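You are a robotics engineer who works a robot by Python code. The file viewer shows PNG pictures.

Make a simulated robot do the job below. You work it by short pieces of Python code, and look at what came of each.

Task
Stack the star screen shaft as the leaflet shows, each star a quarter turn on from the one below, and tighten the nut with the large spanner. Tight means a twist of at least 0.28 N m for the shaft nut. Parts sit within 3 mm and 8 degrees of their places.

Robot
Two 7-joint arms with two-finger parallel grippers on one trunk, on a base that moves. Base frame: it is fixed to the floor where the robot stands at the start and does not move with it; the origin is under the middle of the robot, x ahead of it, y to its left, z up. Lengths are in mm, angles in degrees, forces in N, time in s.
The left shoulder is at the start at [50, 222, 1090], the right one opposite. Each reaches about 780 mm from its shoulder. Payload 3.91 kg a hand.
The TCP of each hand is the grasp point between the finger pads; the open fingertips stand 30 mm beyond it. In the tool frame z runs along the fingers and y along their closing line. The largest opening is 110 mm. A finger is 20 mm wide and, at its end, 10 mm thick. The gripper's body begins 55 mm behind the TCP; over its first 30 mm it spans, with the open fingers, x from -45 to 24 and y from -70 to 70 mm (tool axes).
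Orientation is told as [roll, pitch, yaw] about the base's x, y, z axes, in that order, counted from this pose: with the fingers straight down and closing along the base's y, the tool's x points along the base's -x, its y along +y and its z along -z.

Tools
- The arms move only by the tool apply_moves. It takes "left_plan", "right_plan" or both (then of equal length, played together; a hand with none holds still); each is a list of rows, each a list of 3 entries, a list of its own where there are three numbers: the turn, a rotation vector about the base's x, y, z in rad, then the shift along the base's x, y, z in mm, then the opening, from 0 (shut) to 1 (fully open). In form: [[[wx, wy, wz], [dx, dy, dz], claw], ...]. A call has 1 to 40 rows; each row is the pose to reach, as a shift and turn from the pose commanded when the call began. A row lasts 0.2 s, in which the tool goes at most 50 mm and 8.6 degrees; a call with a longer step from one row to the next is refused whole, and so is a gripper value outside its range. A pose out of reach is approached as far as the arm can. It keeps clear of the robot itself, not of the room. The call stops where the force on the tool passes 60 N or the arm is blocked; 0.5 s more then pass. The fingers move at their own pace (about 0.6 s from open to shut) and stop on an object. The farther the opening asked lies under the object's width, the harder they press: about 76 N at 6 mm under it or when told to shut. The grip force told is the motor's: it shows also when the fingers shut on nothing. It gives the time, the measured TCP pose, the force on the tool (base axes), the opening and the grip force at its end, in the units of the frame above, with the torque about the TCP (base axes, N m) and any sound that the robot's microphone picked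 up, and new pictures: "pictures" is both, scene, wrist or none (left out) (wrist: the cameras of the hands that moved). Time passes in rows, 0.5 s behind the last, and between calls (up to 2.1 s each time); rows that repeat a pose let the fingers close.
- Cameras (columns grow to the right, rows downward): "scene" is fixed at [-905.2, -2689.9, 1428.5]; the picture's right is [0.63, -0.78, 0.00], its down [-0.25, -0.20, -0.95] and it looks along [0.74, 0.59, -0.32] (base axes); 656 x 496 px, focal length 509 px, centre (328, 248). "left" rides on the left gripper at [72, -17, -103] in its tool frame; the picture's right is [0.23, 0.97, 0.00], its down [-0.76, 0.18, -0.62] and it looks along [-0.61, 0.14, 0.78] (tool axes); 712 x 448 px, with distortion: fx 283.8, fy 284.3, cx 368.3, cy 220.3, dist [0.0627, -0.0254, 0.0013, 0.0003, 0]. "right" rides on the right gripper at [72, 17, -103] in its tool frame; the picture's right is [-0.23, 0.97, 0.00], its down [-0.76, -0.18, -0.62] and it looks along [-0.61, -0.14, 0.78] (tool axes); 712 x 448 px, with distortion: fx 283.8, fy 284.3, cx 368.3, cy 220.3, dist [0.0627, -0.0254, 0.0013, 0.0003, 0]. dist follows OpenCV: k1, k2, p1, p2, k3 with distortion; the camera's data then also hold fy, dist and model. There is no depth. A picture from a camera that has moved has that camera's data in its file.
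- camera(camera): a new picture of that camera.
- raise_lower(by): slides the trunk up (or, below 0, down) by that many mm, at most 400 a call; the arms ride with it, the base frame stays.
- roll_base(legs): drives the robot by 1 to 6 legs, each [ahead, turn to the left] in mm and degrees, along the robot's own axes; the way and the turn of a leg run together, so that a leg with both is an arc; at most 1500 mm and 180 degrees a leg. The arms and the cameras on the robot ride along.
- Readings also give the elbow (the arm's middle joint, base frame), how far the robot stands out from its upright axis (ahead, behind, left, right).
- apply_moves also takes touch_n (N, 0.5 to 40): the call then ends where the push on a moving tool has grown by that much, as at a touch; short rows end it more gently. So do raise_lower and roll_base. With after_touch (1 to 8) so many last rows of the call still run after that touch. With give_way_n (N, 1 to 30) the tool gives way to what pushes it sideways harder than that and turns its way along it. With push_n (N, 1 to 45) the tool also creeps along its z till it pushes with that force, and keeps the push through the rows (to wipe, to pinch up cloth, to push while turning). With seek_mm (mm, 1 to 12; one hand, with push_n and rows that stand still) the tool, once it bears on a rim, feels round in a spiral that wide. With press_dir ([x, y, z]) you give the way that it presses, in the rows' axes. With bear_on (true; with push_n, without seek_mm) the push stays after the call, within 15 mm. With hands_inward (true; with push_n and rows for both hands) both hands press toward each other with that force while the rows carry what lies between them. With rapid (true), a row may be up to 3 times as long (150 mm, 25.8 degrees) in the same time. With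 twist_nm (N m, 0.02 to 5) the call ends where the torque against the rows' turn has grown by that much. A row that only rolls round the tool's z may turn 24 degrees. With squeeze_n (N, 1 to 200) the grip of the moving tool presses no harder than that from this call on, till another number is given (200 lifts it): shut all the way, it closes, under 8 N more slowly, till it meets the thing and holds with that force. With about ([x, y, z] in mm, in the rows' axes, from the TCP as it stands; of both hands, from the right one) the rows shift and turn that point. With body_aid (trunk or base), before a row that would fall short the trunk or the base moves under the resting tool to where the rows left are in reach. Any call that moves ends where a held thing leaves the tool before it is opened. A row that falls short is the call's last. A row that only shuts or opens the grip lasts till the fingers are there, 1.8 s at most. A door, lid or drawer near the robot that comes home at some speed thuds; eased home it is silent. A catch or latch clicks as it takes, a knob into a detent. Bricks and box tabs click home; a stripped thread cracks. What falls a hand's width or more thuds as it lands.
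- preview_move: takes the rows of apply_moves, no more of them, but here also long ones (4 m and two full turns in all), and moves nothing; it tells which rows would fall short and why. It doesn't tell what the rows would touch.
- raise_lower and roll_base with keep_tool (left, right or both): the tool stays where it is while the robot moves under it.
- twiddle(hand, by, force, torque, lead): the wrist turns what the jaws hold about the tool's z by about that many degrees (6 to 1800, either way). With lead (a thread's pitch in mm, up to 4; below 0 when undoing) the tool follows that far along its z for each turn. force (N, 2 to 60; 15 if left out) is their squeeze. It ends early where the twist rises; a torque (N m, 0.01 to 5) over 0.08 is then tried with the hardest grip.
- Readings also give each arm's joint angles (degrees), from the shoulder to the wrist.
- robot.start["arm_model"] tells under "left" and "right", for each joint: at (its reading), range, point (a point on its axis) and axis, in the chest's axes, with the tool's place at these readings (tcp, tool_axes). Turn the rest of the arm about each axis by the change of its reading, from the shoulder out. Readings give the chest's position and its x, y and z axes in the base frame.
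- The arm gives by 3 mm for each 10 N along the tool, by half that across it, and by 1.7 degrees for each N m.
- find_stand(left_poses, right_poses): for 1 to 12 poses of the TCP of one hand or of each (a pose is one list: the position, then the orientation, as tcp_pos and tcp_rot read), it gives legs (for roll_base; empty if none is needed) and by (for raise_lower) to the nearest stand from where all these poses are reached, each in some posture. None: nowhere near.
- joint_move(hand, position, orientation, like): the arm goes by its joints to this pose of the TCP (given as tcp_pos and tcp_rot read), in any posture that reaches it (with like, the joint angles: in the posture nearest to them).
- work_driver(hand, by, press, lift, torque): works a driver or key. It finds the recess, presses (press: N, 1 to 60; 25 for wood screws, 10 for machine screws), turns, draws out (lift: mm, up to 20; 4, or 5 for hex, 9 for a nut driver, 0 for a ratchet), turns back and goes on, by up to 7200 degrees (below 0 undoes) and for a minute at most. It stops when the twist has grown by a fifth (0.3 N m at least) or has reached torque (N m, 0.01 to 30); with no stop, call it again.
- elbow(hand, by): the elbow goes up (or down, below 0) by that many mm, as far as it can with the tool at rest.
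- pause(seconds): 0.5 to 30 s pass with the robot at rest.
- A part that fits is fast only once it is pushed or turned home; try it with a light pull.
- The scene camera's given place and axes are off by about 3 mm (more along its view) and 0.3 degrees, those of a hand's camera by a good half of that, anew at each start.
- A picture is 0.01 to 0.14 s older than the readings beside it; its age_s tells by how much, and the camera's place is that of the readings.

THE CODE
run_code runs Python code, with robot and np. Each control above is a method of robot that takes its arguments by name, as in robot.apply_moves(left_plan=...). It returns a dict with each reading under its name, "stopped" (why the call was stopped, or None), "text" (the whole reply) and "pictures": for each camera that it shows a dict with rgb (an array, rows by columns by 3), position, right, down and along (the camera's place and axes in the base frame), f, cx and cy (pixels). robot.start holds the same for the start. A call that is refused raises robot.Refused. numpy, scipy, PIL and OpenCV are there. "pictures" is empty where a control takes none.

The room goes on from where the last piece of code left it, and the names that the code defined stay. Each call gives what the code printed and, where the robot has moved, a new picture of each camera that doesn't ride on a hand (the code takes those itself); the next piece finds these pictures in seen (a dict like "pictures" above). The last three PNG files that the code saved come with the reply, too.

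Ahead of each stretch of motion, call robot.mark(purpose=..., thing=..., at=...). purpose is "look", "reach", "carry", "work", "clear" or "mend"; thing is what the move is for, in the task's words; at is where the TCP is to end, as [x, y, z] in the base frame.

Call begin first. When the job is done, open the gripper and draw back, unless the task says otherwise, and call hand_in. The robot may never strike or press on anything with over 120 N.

Request:
begin()

```text
The code runs in /workdir/runs/start0.
time: 0.0
left_tcp_pos: [229.9, 251.6, 1219.3]
left_tcp_rot: [0.0, 0.0, 0.0]
left_force: [0.7, -0.6, 0.1]
left_torque: [0.0, -0.01, 0.02]
left_gripper_width: 109.9
left_grasp_force: 0.1
left_joint angles: [7.4, 131.5, 42.3, 110.2, -29.4, 109.4, -134.1]
left_elbow: [36.9, 436.7, 1295.4]
right_tcp_pos: [277.0, 39.3, 1245.7]
right_tcp_rot: [-0.1, -0.1, 0.0]
right_force: [-0.2, -0.1, 0.8]
right_torque: [0.0, 0.01, 0.01]
right_gripper_width: 110.0
right_grasp_force: 0.0
right_joint angles: [133.9, 2.4, -71.6, 74.9, -48.2, 115.2, -90.2]
right_elbow: [260.3, -213.9, 1303.2]
trunk travel left (down, up): [-332.0, 150.0]
robot x, y, heading: [0.3, -0.9, 0.1]
stands out: [333.0, 293.0, 511.0, 293.0]
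chest position: [0.9, -0.6, 1090.1]
chest axes: [[1.0, 0.0, 0.0], [0.0, 1.0, 0.0], [0.0, 0.0, 1.0]]
at 0 s; pictures: scene
```

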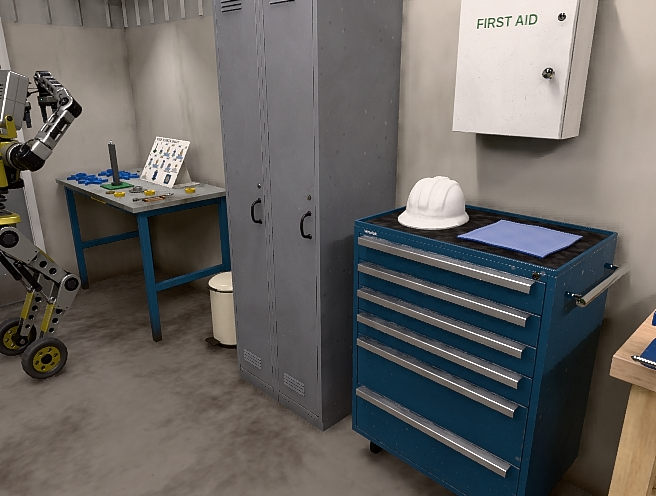

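```python
from PIL import Image
import cv2, json
print({k:v for k,v in robot.start.items() if k not in('pictures','text')})
P={}
for c in ['scene','left','right']:
    r=robot.camera(camera=c)
    P[c]=r['pictures'][c]
    print(c,{k:v for k,v in P[c].items() if k!='rgb'})
im=Image.fromarray(P['scene']['rgb']).crop((40,120,240,240)).resize((1400,840),Image.LANCZOS); im.save('s.png')
Image.fromarray(P['left']['rgb']).resize((1424,896),Image.LANCZOS).save('l.png')
Image.fromarray(P['right']['rgb']).resize((1424,896),Image.LANCZOS).save('r.png')
```

```text
{'stopped': None, 'time': 0.0, 'left_tcp_pos': [229.9, 251.6, 1219.3], 'left_tcp_rot': [0.0, 0.0, 0.0], 'left_force': [0.7, -0.6, 0.1], 'left_torque': [0.0, -0.01, 0.02], 'left_gripper_width': 109.9, 'left_grasp_force': 0.1, 'left_joint angles': [7.4, 131.5, 42.3, 110.2, -29.4, 109.4, -134.1], 'left_elbow': [36.9, 436.7, 1295.4], 'right_tcp_pos': [277.0, 39.3, 1245.7], 'right_tcp_rot': [-0.1, -0.1, 0.0], 'right_force': [-0.2, -0.1, 0.8], 'right_torque': [0.0, 0.01, 0.01], 'right_gripper_width': 110.0, 'right_grasp_force': 0.0, 'right_joint angles': [133.9, 2.4, -71.6, 74.9, -48.2, 115.2, -90.2], 'right_elbow': [260.3, -213.9, 1303.2], 'trunk travel left (down, up)': [-332.0, 150.0], 'robot x, y, heading': [0.3, -0.9, 0.1], 'stands out': [333.0, 293.0, 511.0, 293.0], 'chest position': [0.9, -0.6, 1090.1], 'chest axes': [[1.0, 0.0, 0.0], [0.0, 1.0, 0.0], [0.0, 0.0, 1.0]], 'arm_model': {'left': {'at': [7.42, 131.46, 42.32, 110.19, -29.37, 109.43, -134.11], 'range': [[-66.0, 170.0], [-23.0, 147.0], [-147.0, 147.0], [2.0, 144.0], [-164.0, 164.0], [-115.0, 115.0], [-172.0, 172.0]], 'point': [[50.0, 157.8, 0.0], [50.0, 222.2, 0.0], [42.4, 289.1, 58.6], [37.9, 436.4, 207.3], [101.4, 384.9, 254.4], [230.0, 252.4, 319.6], [230.0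, 252.4, 264.6]], 'axis': [[0.0, -1.0, 0.0], [0.9916, 0.0, 0.1292], [0.0855, -0.7494, -0.6565], [0.7393, 0.4895, -0.4624], [-0.6564, 0.677, -0.3327], [0.7179, 0.6961, 0.0001], [-0.0001, 0.0, 1.0]], 'slides': [False, False, False, False, False, False, False], 'tcp': [230.0, 252.4, 129.6], 'tool_axes': [[-1.0, -0.0001, -0.0001], [-0.0001, 1.0, 0.0], [0.0001, 0.0, -1.0]]}, 'right': {'at': [133.91, 2.38, -71.62, 74.94, -48.24, 115.17, -90.23], 'range': [[-66.0, 170.0], [-23.0, 147.0], [-147.0, 147.0], [2.0, 144.0], [-164.0, 164.0], [-115.0, 115.0], [-172.0, 172.0]], 'point': [[50.0, -157.8, 0.0], [50.0, -222.2, 0.0], [114.3, -225.9, 61.9], [260.4, -215.6, 211.3], [275.6, -138.0, 262.6], [276.2, 39.2, 346.0], [276.3, 39.3, 291.0]], 'axis': [[0.0, -1.0, 0.0], [0.6935, 0.0, -0.7205], [0.7198, -0.0415, 0.6929], [-0.6675, -0.3151, 0.6746], [0.0033, 0.9048, 0.4258], [-1.0, 0.0038, -0.0004], [0.0004, 0.0006, -1.0]], 'slides': [False, False, False, False, False, False, False], 'tcp': [276.3, 39.3, 156.0], 'tool_axes': [[-1.0, -0.0002, -0.0004], [-0.0002, 1.0, 0.0006], [0.0004, 0.0006, -1.0]]}}}
scene {'position': array([ -905.2, -2689.9,  1428.5]), 'right': array([ 0.6264, -0.7795,  0.    ]), 'down': array([-0.2468, -0.1984, -0.9485]), 'along': array([ 0.7394,  0.5942, -0.3167]), 'f': 508.6, 'cx': 328.0, 'cy': 248.0, 'age_s': 0.08}
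left {'position': array([ 156.5,  236. , 1321.8]), 'right': array([-0.2254,  0.9743, -0.0012]), 'down': array([0.7621, 0.177 , 0.6228]), 'along': array([ 0.607 ,  0.1394, -0.7824]), 'f': 283.8, 'cx': 368.3, 'cy': 220.3, 'fy': 284.3, 'dist': array([ 0.0627, -0.0254,  0.0013,  0.0003,  0.    ]), 'model': 'radial', 'age_s': 0.047}
right {'position': array([ 203.9,   56.2, 1349.7]), 'right': array([2.288e-01, 9.735e-01, 6.000e-04]), 'down': array([ 0.7609, -0.1792,  0.6237]), 'along': array([ 0.6073, -0.1423, -0.7817]), 'f': 283.8, 'cx': 368.3, 'cy': 220.3, 'fy': 284.3, 'dist': array([ 0.0627, -0.0254,  0.0013,  0.0003,  0.    ]), 'model': 'radial', 'age_s': 0.031}
at 0 s; pictures: s.png, l.png, r.png
```

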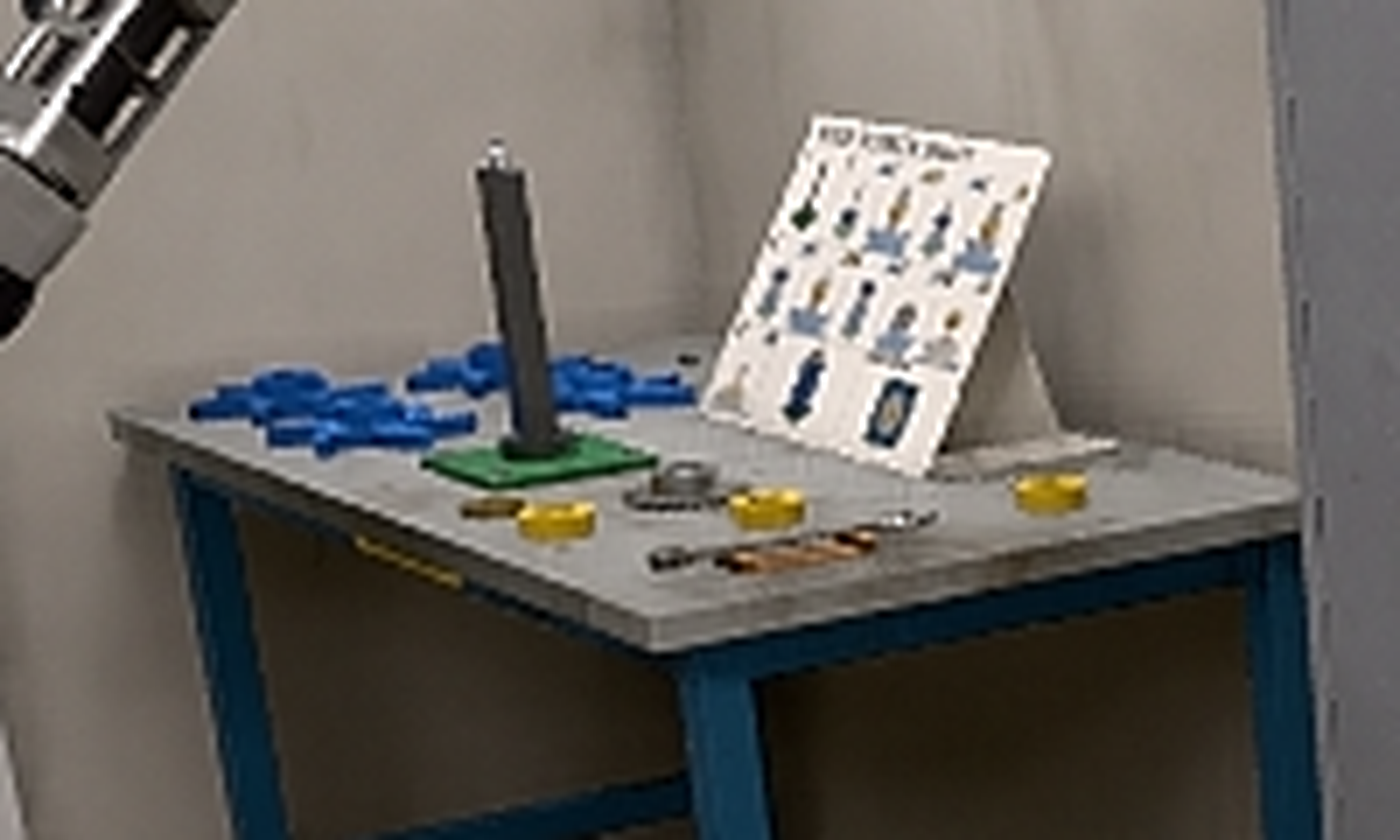

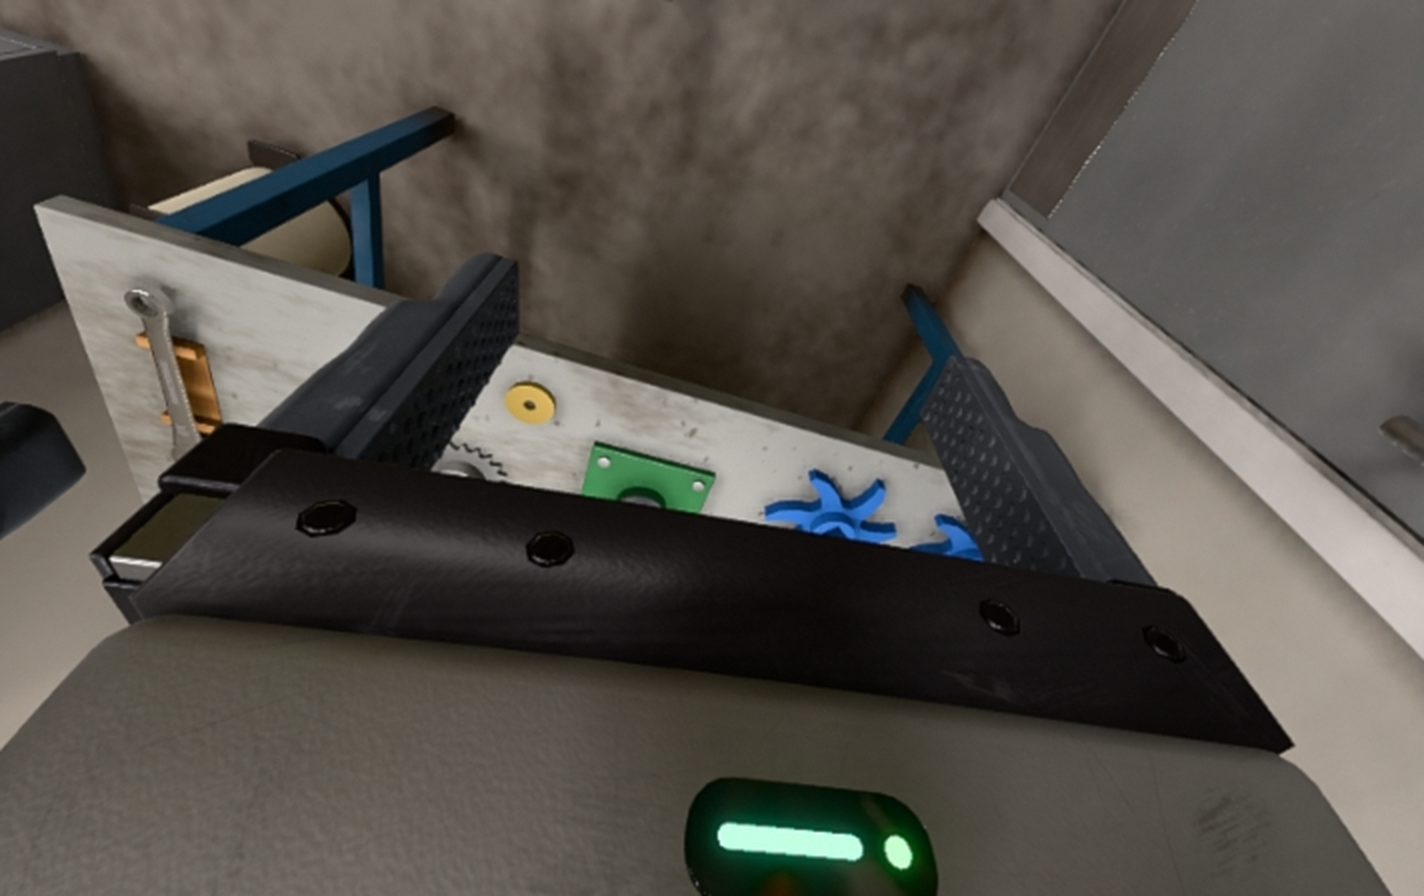

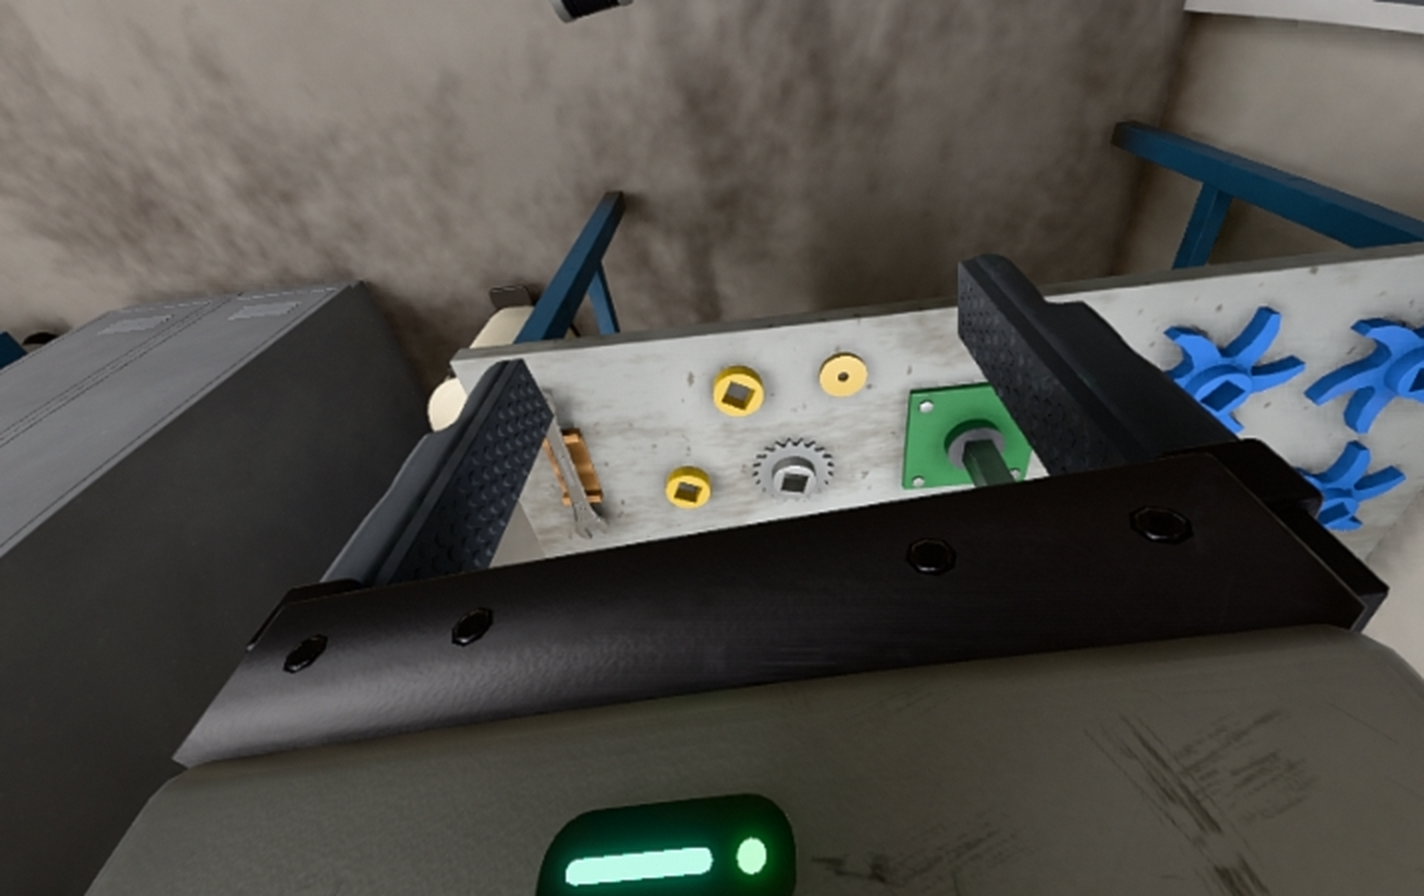

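```python
from scipy.spatial.transform import Rotation as Rot
from scipy.optimize import least_squares
np.set_printoptions(precision=2,suppress=True,linewidth=160)
def Kof(p):
    return np.array([[p['f'],0,p['cx']],[0,p.get('fy',p['f']),p['cy']],[0,0,1.]]), np.array(p.get('dist',np.zeros(5)),float)
def Rof(p):
    R=np.array([p['right'],p['down'],p['along']],float).T
    u,s,vt=np.linalg.svd(R); return u@vt
def ray(p,uv):
    K,d=Kof(p)
    uv=np.array(uv,float).reshape(-1,1,2)
    n=cv2.undistortPointsIter(uv,K,d,None,None,(cv2.TERM_CRITERIA_COUNT|cv2.TERM_CRITERIA_EPS,50,1e-9)).reshape(-1,2)
    v=np.c_[n,np.ones(len(n))]@Rof(p).T
    v/=np.linalg.norm(v,axis=1)[:,None]
    return v if len(v)>1 else v[0]
def proj(p,X):
    K,d=Kof(p); X=np.array(X,float); sh=X.shape
    c=(X.reshape(-1,3)-p['position'])@Rof(p)
    x=c[:,0]/c[:,2];y=c[:,1]/c[:,2];r2=x*x+y*y
    k=1+d[0]*r2+d[1]*r2*r2+d[4]*r2**3
    xd=x*k+2*d[2]*x*y+d[3]*(r2+2*x*x); yd=y*k+d[2]*(r2+2*y*y)+2*d[3]*x*y
    uv=np.c_[K[0,0]*xd+K[0,2],K[1,1]*yd+K[1,2]]
    uv[(c[:,2]<=0)|(r2>3.5)]=-1e4
    return uv.reshape(sh[:-1]+(2,))
def onz(p,uv,z):
    v=ray(p,uv); o=np.array(p['position'],float)
    if v.ndim==1: return o+v*(z-o[2])/v[2]
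    return o+v*((z-o[2])/v[:,2])[:,None]
def tri(obs):
    A=np.zeros((3,3));b=np.zeros(3)
    for p,uv in obs:
        v=ray(p,uv);M=np.eye(3)-np.outer(v,v);A+=M;b+=M@np.array(p['position'])
    X=np.linalg.solve(A,b)
    return X,[np.round(proj(p,X)-np.array(uv),1) for p,uv in obs]
def crop(p,box,s,fn,grid=0):
    im=Image.fromarray(p['rgb']).crop(box); im=im.resize((int(im.width*s),int(im.height*s)),Image.BICUBIC)
    if grid:
        a=np.array(im)
        for x in range((box[0]//grid+1)*grid,box[2],grid):
            X=int((x+.5-box[0])*s); cv2.line(a,(X,0),(X,8),(255,0,0),1); cv2.putText(a,str(x),(X-12,20),0,0.4,(255,0,0),1)
        for y in range((box[1]//grid+1)*grid,box[3],grid):
            Y=int((y+.5-box[1])*s); cv2.line(a,(0,Y),(8,Y),(255,0,0),1); cv2.putText(a,str(y),(10,Y+4),0,0.4,(255,0,0),1)
        im=Image.fromarray(a)
    im.save(fn)
def ortho(p,z,x0,x1,y0,y1,s,fn=None,grid=50):
    # top view: x up, y left
    H=int((x1-x0)*s);W=int((y1-y0)*s)
    xs=x1-(np.arange(H))/s; ys=y1-(np.arange(W))/s
    X=np.stack(list(np.meshgrid(xs,ys,indexing='ij'))+[np.full((H,W),float(z))],-1)
    uv=proj(p,X).astype(np.float32)
    a=cv2.remap(p['rgb'],uv[...,0],uv[...,1],cv2.INTER_CUBIC)
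    if grid:
        for x in range(int(np.ceil(x0/grid)*grid),int(x1),grid):
            Y=int(round((x1-x)*s)); cv2.line(a,(0,Y),(10,Y),(255,0,0),1); cv2.putText(a,str(x),(12,Y+4),0,0.4,(255,0,0),1)
            for y in range(int(np.ceil(y0/grid)*grid),int(y1),grid):
                cv2.drawMarker(a,(int(round((y1-y)*s)),Y),(255,0,0),cv2.MARKER_CROSS,5,1)
        for y in range(int(np.ceil(y0/grid)*grid),int(y1),grid):
            Xp=int(round((y1-y)*s)); cv2.line(a,(Xp,0),(Xp,10),(255,0,0),1); cv2.putText(a,str(y),(Xp-12,22),0,0.4,(255,0,0),1)
    if fn: Image.fromarray(a).save(fn)
    return a
P0=dict(P)
h=lambda x,y:(x/2-.25,y/2-.25)
print('washer',tri([(P['left'],h(529,405)),(P['right'],h(843,377))]))
print('bolt',tri([(P['left'],h(603,462)),(P['right'],h(926,406))]))
print('corner',tri([(P['left'],h(35,207)),(P['right'],h(451,361)),(P['scene'],(40+655/7-.5,120+620/7-.5))]))
```

```text
washer (array([563.47,  93.42, 803.4 ]), [array([0.1, 0.9]), array([-0.4, -0.8])])
bolt (array([618.61, 180.33, 813.39]), [array([0.1, 0.5]), array([-0.2, -0.5])])
corner (array([ 447.67, -323.27,  798.16]), [array([-0.7,  0.2]), array([ 0.3, -1.1]), array([ 0.3, -0.2])])
at 0 s; pictures: none, as the robot has not moved
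```

```python
a=ortho(P['right'],800,400,1150,-400,850,1.1,'r.png')
a=ortho(P['left'],800,400,1150,-400,850,1.1,'l.png')
a=ortho(P['scene'],800,400,1150,-400,850,1.1,'s.png')
S=lambda x,y:(40+x/7-.5,120+y/7-.5)
for n,(x,y,z) in dict(lf1=(700,412,800),lf2=(925,478,800),nut=(688,360,805),sp3=(1050,495,810),c1=(108,412,800),c2=(1300,497,800),shaft=(535,445,815)).items():
    print(n,onz(P['scene'],S(x,y),z))
for z in (1000,1020,1040,1060): print(z,(proj(P['scene'],[670,240,z])-[39.5,119.5])*7)
```

```text
lf1 [915.02 372.56 800.  ]
lf2 [866.1  -53.68 800.  ]
nut [1050.57  611.48  805.  ]
sp3 [ 861.76 -235.69  810.  ]
c1 [564.54 808.58 800.  ]
c2 [1017.35 -366.92  800.  ]
shaft [693.47 272.63 815.  ]
1000 [501.04 239.69]
1020 [497.87 216.06]
1040 [494.69 192.33]
1060 [491.5 168.5]
at 0 s; pictures: r.png, l.png, s.png
```

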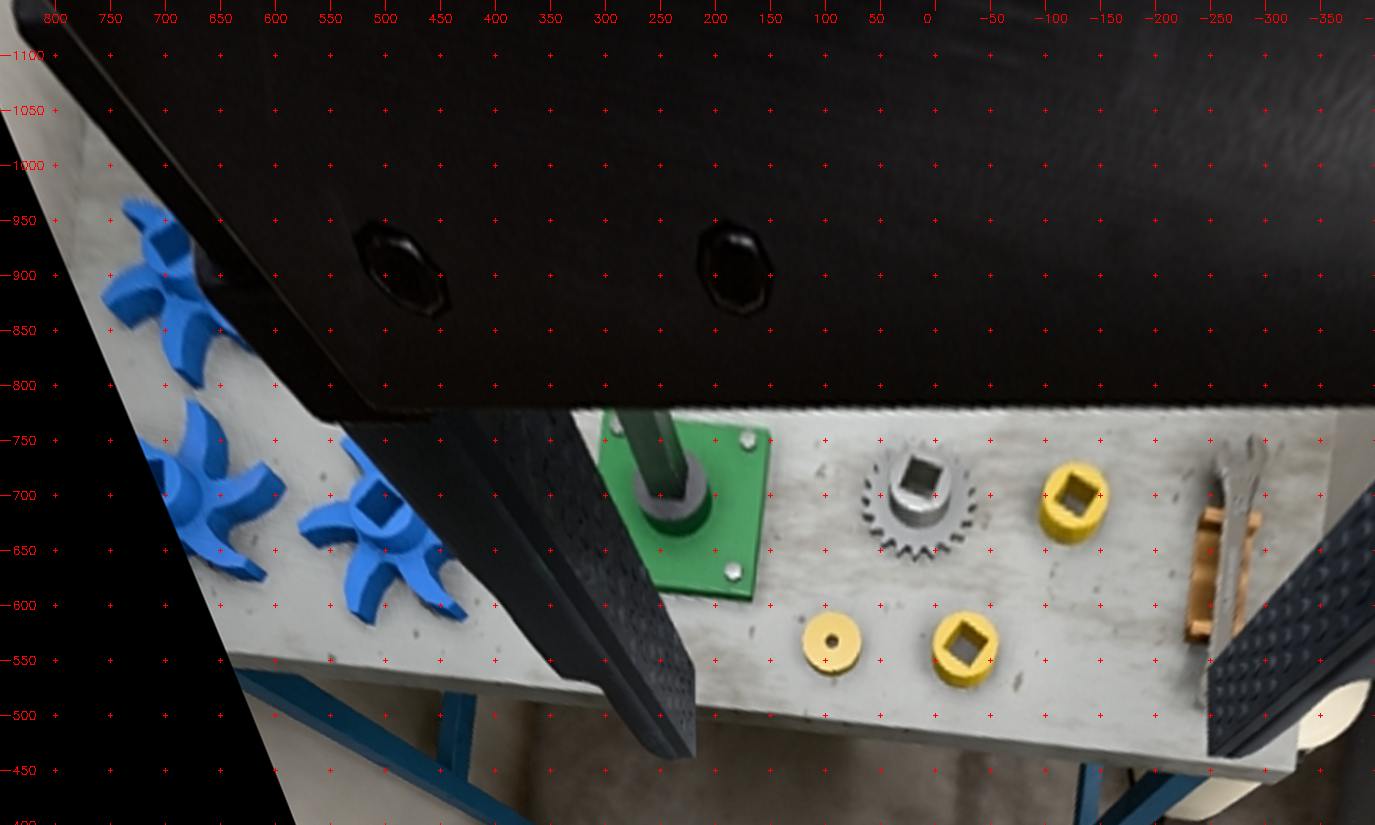

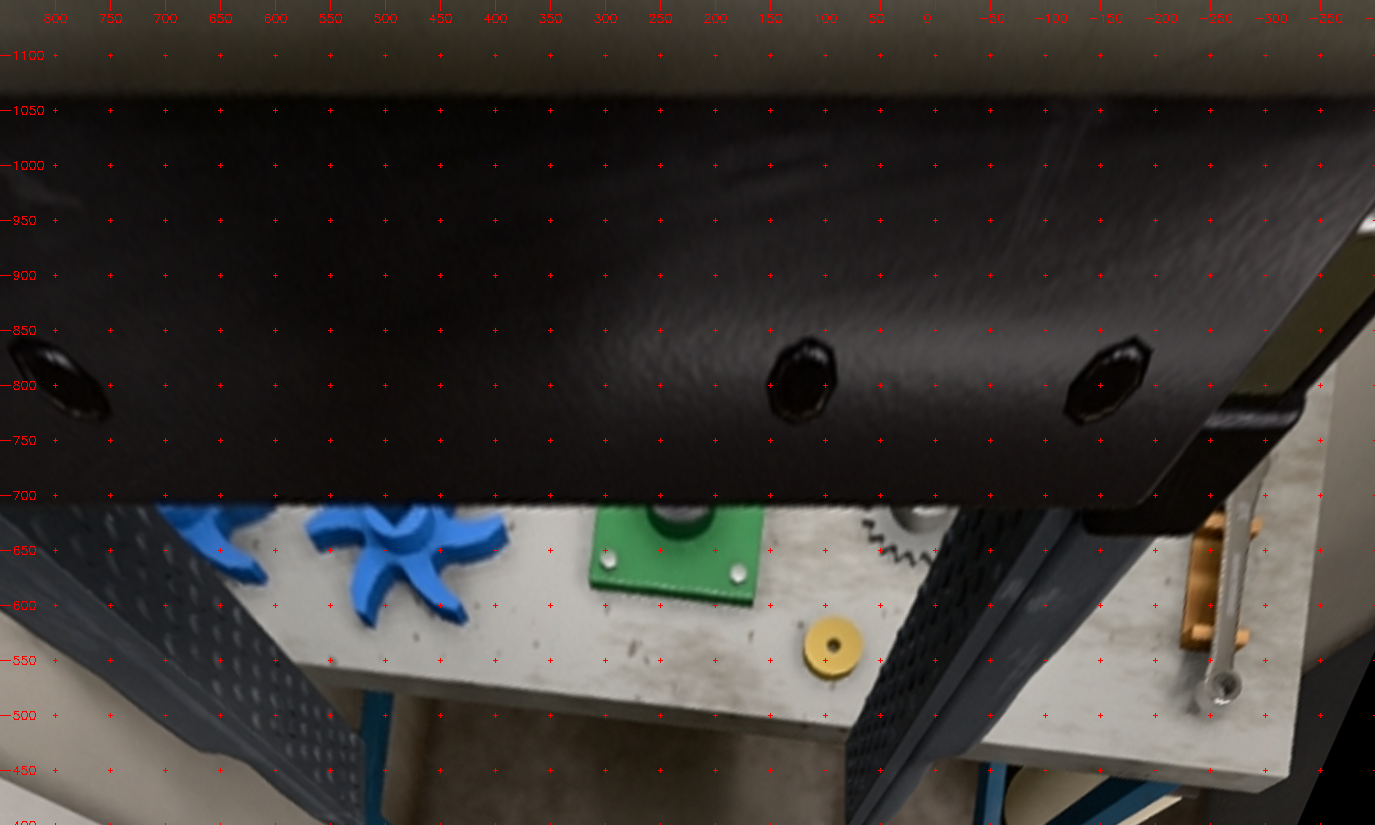

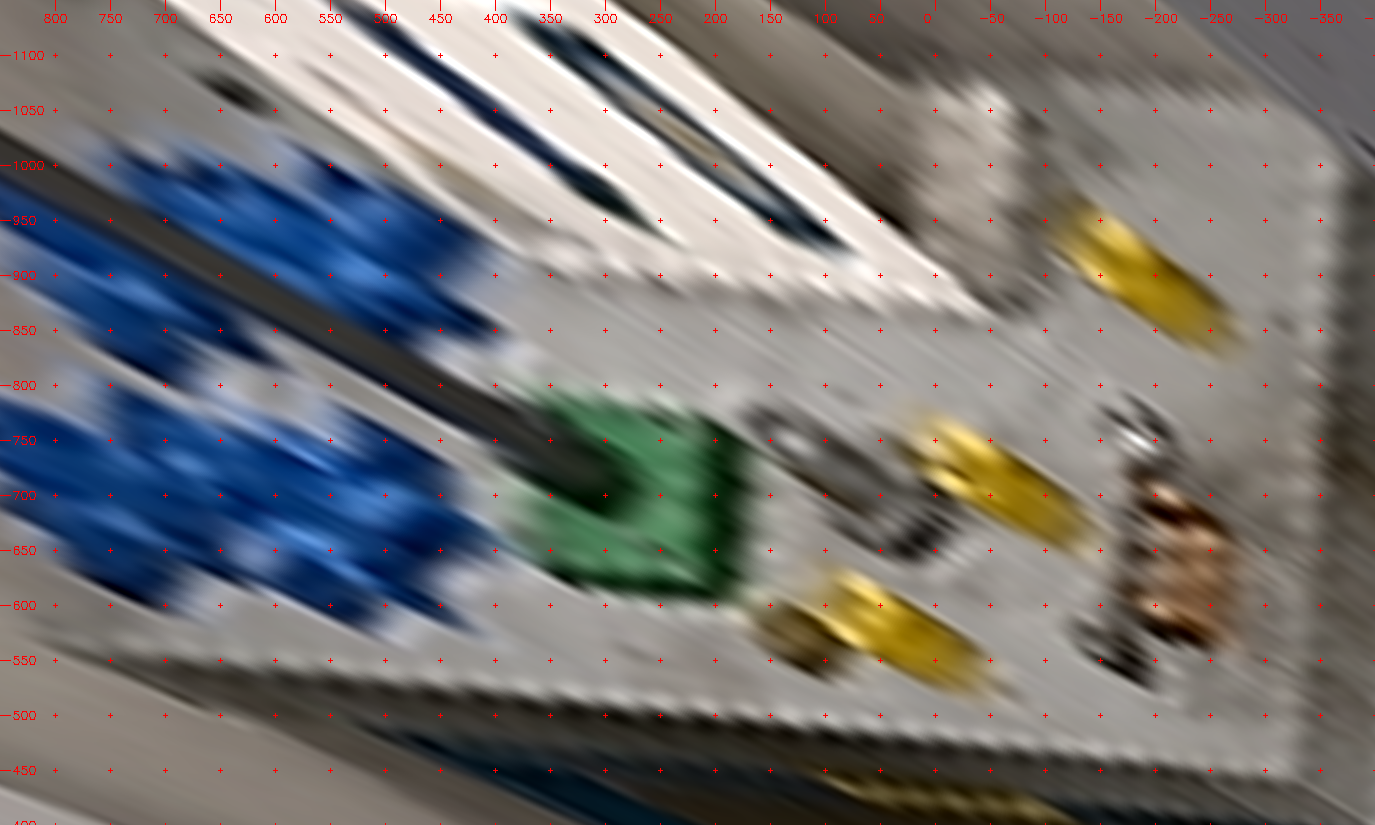

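```python
def shot(c,n=4):
    acc=[]
    for i in range(n):
        r=robot.camera(camera=c); p=r['pictures'][c]; acc.append(p['rgb'].astype(float))
    p=dict(p); p['rgb']=np.clip(np.mean(acc,0)+.5,0,255).astype(np.uint8); p['r']={k:v for k,v in r.items() if k!='pictures'}
    return p
ps=shot('scene',6)
print(ps['r'])
crop(ps,(0,50,240,400),3.5,'s.png',20)
crop(ps,(90,130,200,205),12,'l.png',10)
for pt in [(0,0,800),(100,0,800),(200,0,800),(300,0,450),(0,-222,1090)]: print(pt,proj(ps,pt))
AM=robot.start['arm_model']
def fk(hand,q,full=False):
    m=AM[hand]; R=np.eye(3); t=np.zeros(3); pts=[];axs=[]
    for i in range(7):
        a=np.array(m['axis'][i]);a=a/np.linalg.norm(a);p=np.array(m['point'][i])
        pts.append(R@p+t);axs.append(R@a)
        Ri=Rot.from_rotvec(a*np.radians(q[i]-m['at'][i])).as_matrix()
        t=t+R@(p-Ri@p); R=R@Ri
    T=R@np.array(m['tcp'])+t; Rt=R@np.array(m['tool_axes']).T
    return (T,Rt,np.array(pts),np.array(axs)) if full else (T,Rt)
for hnd in('left','right'):
    print(fk(hnd,[0,0,0,0,0,0,0],True)); print(fk(hnd,[0,0,0,90,0,0,0]))
```

```text
{'stopped': None, 'text': 'taken', 'taken': ''}
(0, 0, 800) [ 12.57 214.82]
(100, 0, 800) [ 34.29 210.84]
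(200, 0, 800) [ 54.79 207.09]
(300, 0, 450) [ 84.2  265.63]
(0, -222, 1090) [ 20.35 159.12]
(array([  50.01,  222.13, -775.7 ]), array([[-1., -0.,  0.],
       [-0.,  1.,  0.],
       [-0.,  0., -1.]]), array([[  50.  ,  157.8 ,    0.  ],
       [  50.  ,  222.2 ,    0.  ],
       [  50.04,  222.19,  -89.26],
       [  70.  ,  222.18, -297.66],
       [  50.05,  222.22, -389.88],
       [  50.01,  222.13, -585.7 ],
       [  50.02,  222.13, -640.7 ]]), array([[ 0., -1.,  0.],
       [ 1.,  0.,  0.],
       [-0.,  0.,  1.],
       [ 0., -1., -0.],
       [-0.,  0.,  1.],
       [ 0., -1.,  0.],
       [-0., -0.,  1.]]))
(array([ 548.04,  222.18, -317.64]), array([[ 0., -0.,  1.],
       [ 0.,  1.,  0.],
       [-1.,  0.,  0.]]))
(array([  49.79, -222.2 , -775.54]), array([[-1.,  0., -0.],
       [ 0.,  1.,  0.],
       [ 0.,  0., -1.]]), array([[  50.  , -157.8 ,    0.  ],
       [  50.  , -222.2 ,    0.  ],
       [  50.  , -222.19,  -89.33],
       [  69.98, -222.2 , -297.59],
       [  49.96, -222.2 , -389.7 ],
       [  49.93, -222.22, -585.54],
       [  49.86, -222.14, -640.54]]), array([[ 0., -1.,  0.],
       [-1.,  0.,  0.],
       [-0.,  0., -1.],
       [-0., -1., -0.],
       [-0.,  0., -1.],
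       [-0., -1., -0.],
       [-0.,  0., -1.]]))
(array([ 547.93, -222.27, -317.78]), array([[-0.,  0.,  1.],
       [ 0.,  1., -0.],
       [-1.,  0., -0.]]))
at 0 s; pictures: s.png, l.png
```

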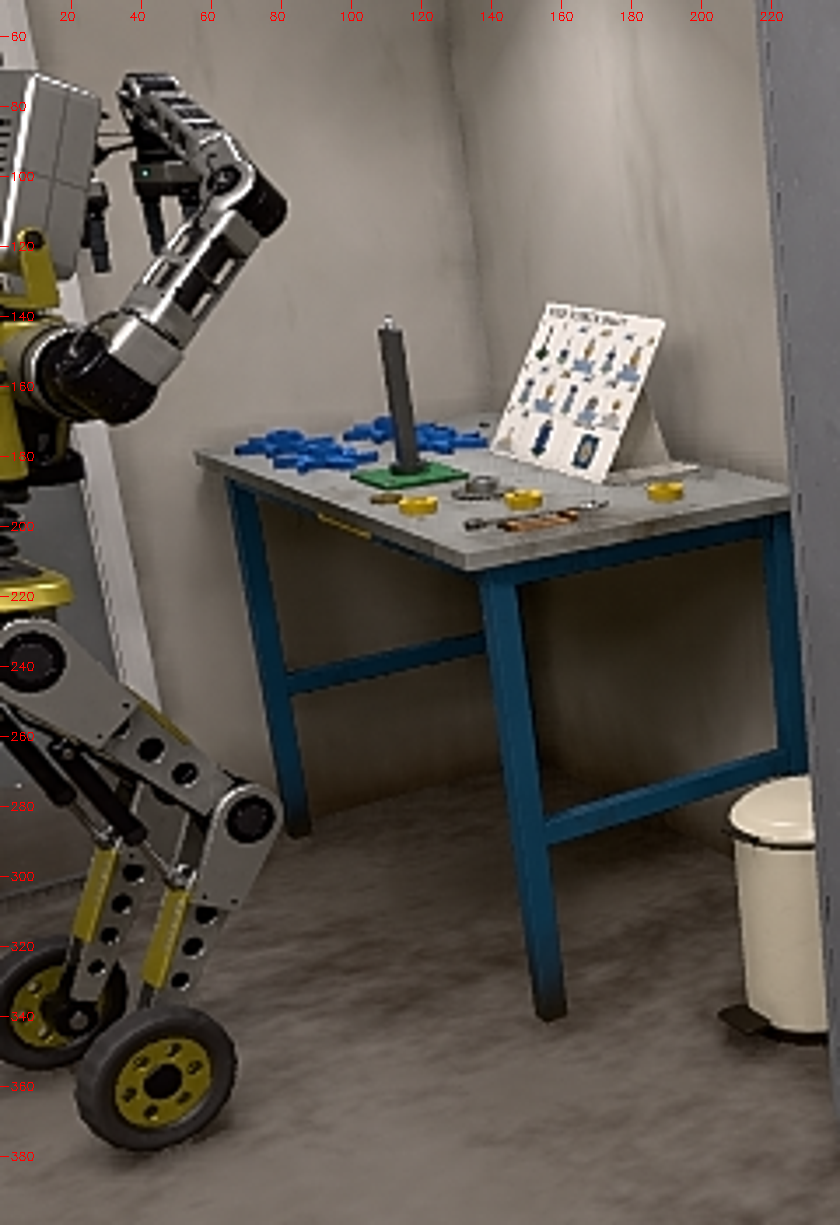

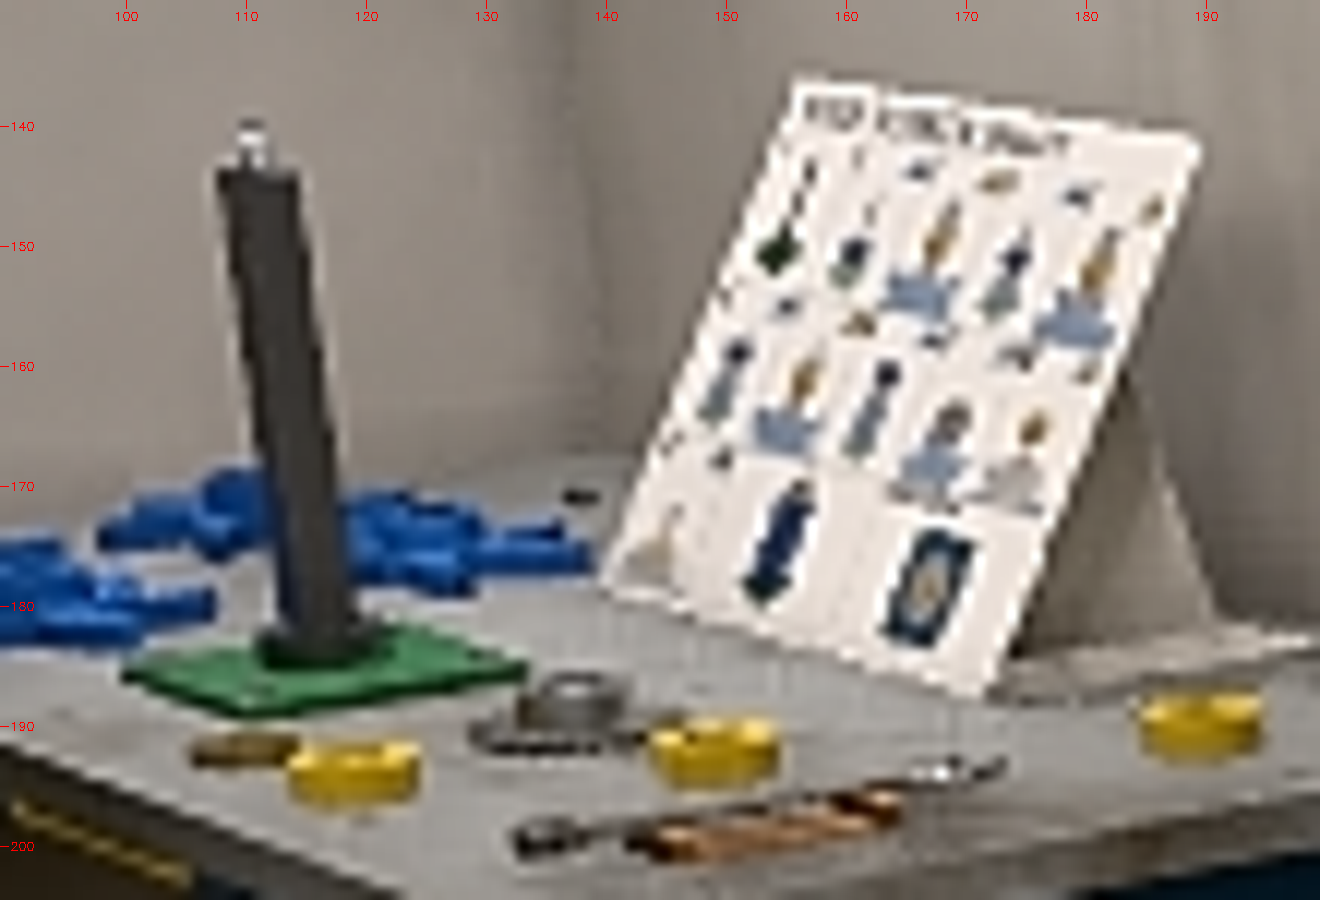

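```python
print('wall',onz(P0['left'],h(985,228),0),onz(P0['left'],h(1120,0),0),onz(P0['left'],h(860,420),0))
def legs_end(legs,x=0,y=0,th=0):
    for a,t in legs:
        tr=np.radians(t); ch=a if abs(t)<1e-6 else a*np.sin(tr/2)/(tr/2)
        x+=ch*np.cos(np.radians(th)+tr/2); y+=ch*np.sin(np.radians(th)+tr/2); th+=t
    return np.array([x,y,th])
s=least_squares(lambda v:legs_end([[60,v[0]],[v[1],0],[60,-v[0]-3]])[:2]-[225,220],[50,180]); print(s.x)
R0=np.diag([-1.,1,-1])
def R_of(rpy): return Rot.from_euler('xyz',rpy,degrees=True).as_matrix()@R0
def rpy_of(R): return Rot.from_matrix(R@R0.T).as_euler('xyz',degrees=True)
def Rz(a): return Rot.from_euler('z',a,degrees=True).as_matrix()
def Rtilt(az,tilt):
    # fingers point toward azimuth az, tilted from straight down by tilt, camera on the upper side
    t=np.radians(tilt); z=np.array([np.sin(t),0,-np.cos(t)]); x=np.array([np.cos(t),0,np.sin(t)])
    return Rz(az)@np.array([x,np.cross(z,x),z]).T
print(rpy_of(Rtilt(0,55)))
Rc=R_of(robot.start['left_tcp_rot'])
for hand,pos,R in [('left',[400,250,950],Rtilt(10,55)),('right',[380,-200,1000],Rtilt(10,85))]:
    Rc=R_of(robot.start[hand+'_tcp_rot'])
    r=robot.preview_move(**{hand+'_plan':[[list(Rot.from_matrix(R@Rc.T).as_rotvec()),list(np.array(pos)-robot.start[hand+'_tcp_pos']),1]]})
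    print(r)
```

```text
wall [455.39 878.82   0.  ] [ 38.56 913.53   0.  ] [1026.13  798.99    0.  ]
[ 54.22 208.08]
[  0.  55. 180.]
{'stopped': None, 'text': 'left hand would fall short: row 1 (row 1: joint 6, 7 at its end (1 is at the shoulder); short by 185.0 mm and 99.0 degrees; the last pose is in reach with the trunk moved by 100.0 mm; with body_aid the robot looks for a place from which the rows are in reach)', 'left hand would fall short': 'row 1 (row 1: joint 6, 7 at its end (1 is at the shoulder); short by 185.0 mm and 99.0 degrees; the last pose is in reach with the trunk moved by 100.0 mm; with body_aid the robot looks for a place from which the rows are in reach)', 'pictures': {}}
{'stopped': None, 'text': 'right hand would fall short: row 1 (row 1: joint 4 at its end (1 is at the shoulder); short by 156.0 mm and 75.0 degrees; the last pose is in reach with the trunk moved by 100.0 mm; with body_aid the robot looks for a place from which the rows are in reach)', 'right hand would fall short': 'row 1 (row 1: joint 4 at its end (1 is at the shoulder); short by 156.0 mm and 75.0 degrees; the last pose is in reach with the trunk moved by 100.0 mm; with body_aid the robot looks for a place from which the rows are in reach)', 'pictures': {}}
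at 0 s; pictures: scene
```

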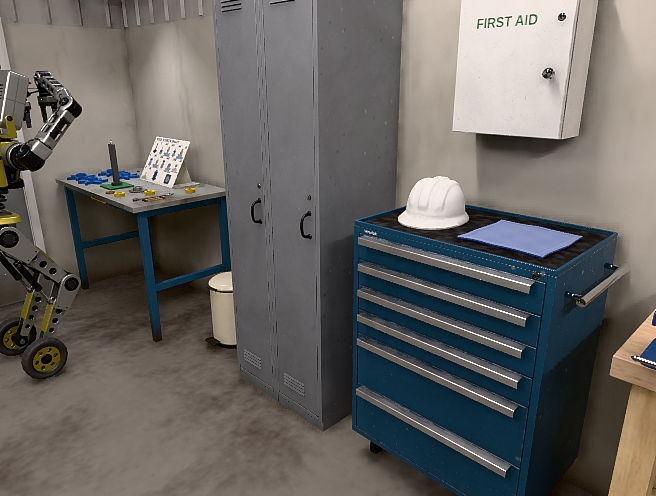

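```python
v=ray(P0['left'],h(1385,430)); o=P0['left']['position']
for y in (800,830,860): print('handle',o+v*(y-o[1])/v[1])
LAST={}
def keep(r,pr=True):
    LAST.update({k:v for k,v in r.items() if k not in('pictures',)})
    if pr: print(r['text'])
    return r
robot.mark(purpose='reach',thing='star screen shaft and its parts',at=[468,459,1219])
r=keep(robot.roll_base(legs=[[60,53],[203,0],[60,-56]]))
P1={c:shot(c) for c in('left','right')}
ortho(P1['right'],800,450,1150,-400,850,1.1,'r.png');ortho(P1['left'],800,450,1150,-400,850,1.1,'l.png');
```

```text
handle [317.48 800.   949.25]
handle [326.04 830.   929.43]
handle [334.6  860.   909.62]
time: 6.7
left_tcp_pos: [453.3, 471.6, 1219.8]
left_tcp_rot: [0.0, 0.0, -0.2]
left_force: [0.7, -0.8, -0.8]
left_torque: [0.0, -0.02, -0.03]
left_gripper_width: 109.9
left_grasp_force: 0.1
left_joint angles: [7.4, 131.5, 42.3, 110.1, -29.4, 109.5, -134.1]
left_elbow: [262.4, 656.6, 1295.2]
right_tcp_pos: [497.8, 258.6, 1246.7]
right_tcp_rot: [0.1, 0.0, -0.2]
right_force: [0.5, -0.7, 0.2]
right_torque: [0.0, 0.01, -0.02]
right_gripper_width: 110.0
right_grasp_force: 0.1
right_joint angles: [133.9, 2.4, -71.5, 75.1, -48.2, 115.1, -90.1]
right_elbow: [481.0, 3.1, 1299.2]
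trunk travel left (down, up): [-332.0, 150.0]
robot x, y, heading: [220.0, 220.8, -0.4]
stands out: [333.0, 293.0, 511.0, 293.0]
chest position: [221.2, 220.2, 1089.1]
chest axes: [[1.0, -0.0039, 0.0], [0.0039, 1.0, 0.0002], [0.0, -0.0002, 1.0]]
at 7 s; pictures: scene, r.png, l.png
```

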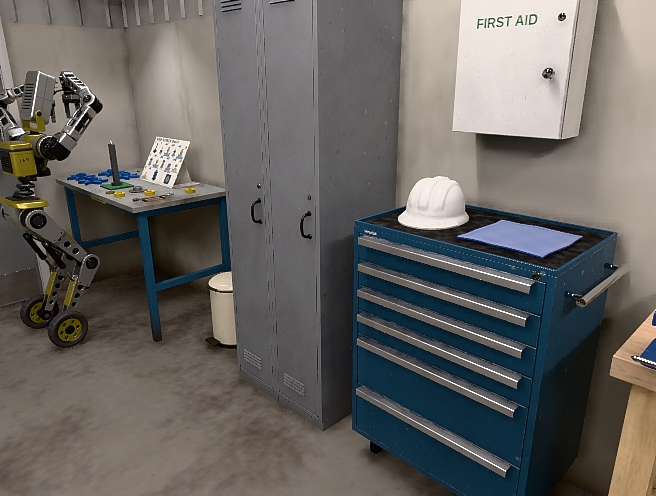

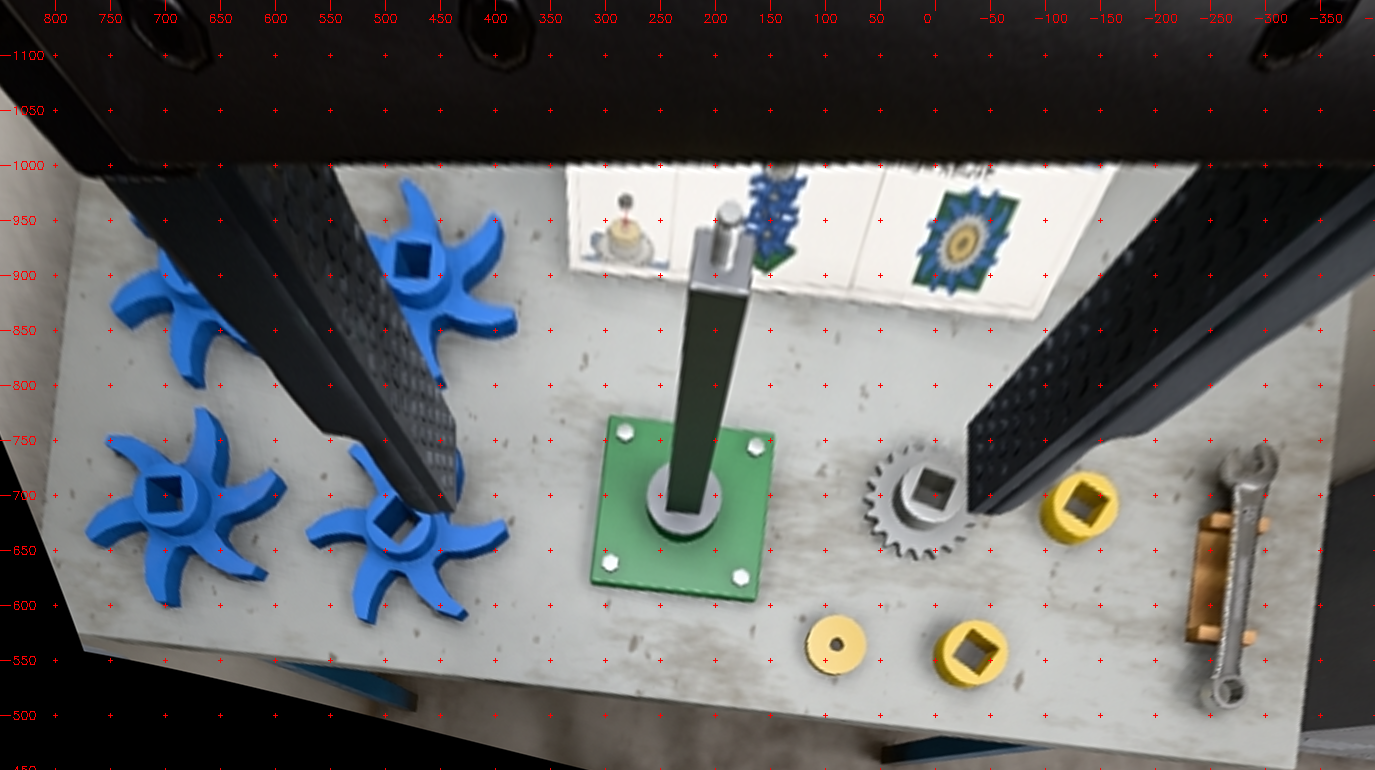

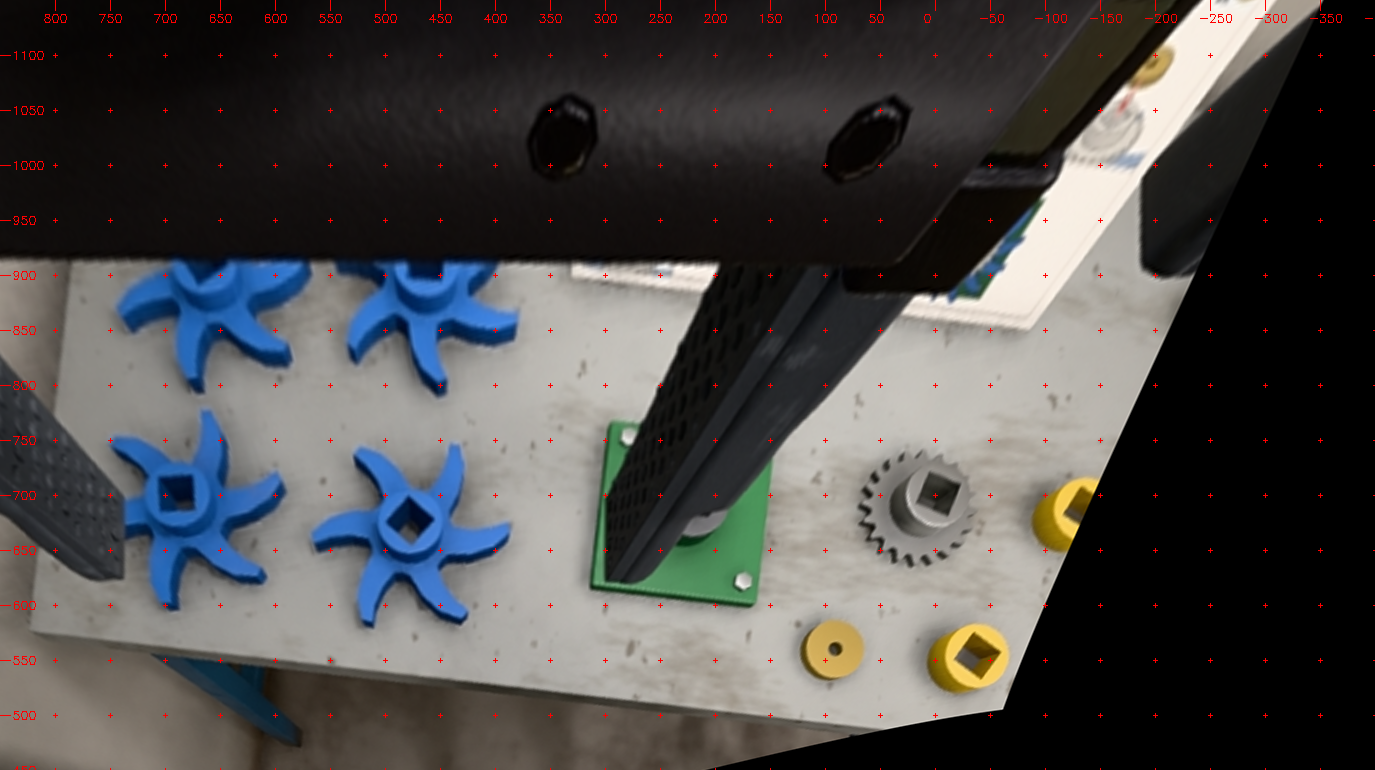

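```python
crop(P1['left'],(260,130,460,290),6,'l.png',10)
crop(P1['right'],(300,100,680,270),3.7,'r.png',10)
crop(P1['right'],(100,90,440,290),4,'s.png',10)
```

```text
at 7 s; pictures: l.png, r.png, s.png
```

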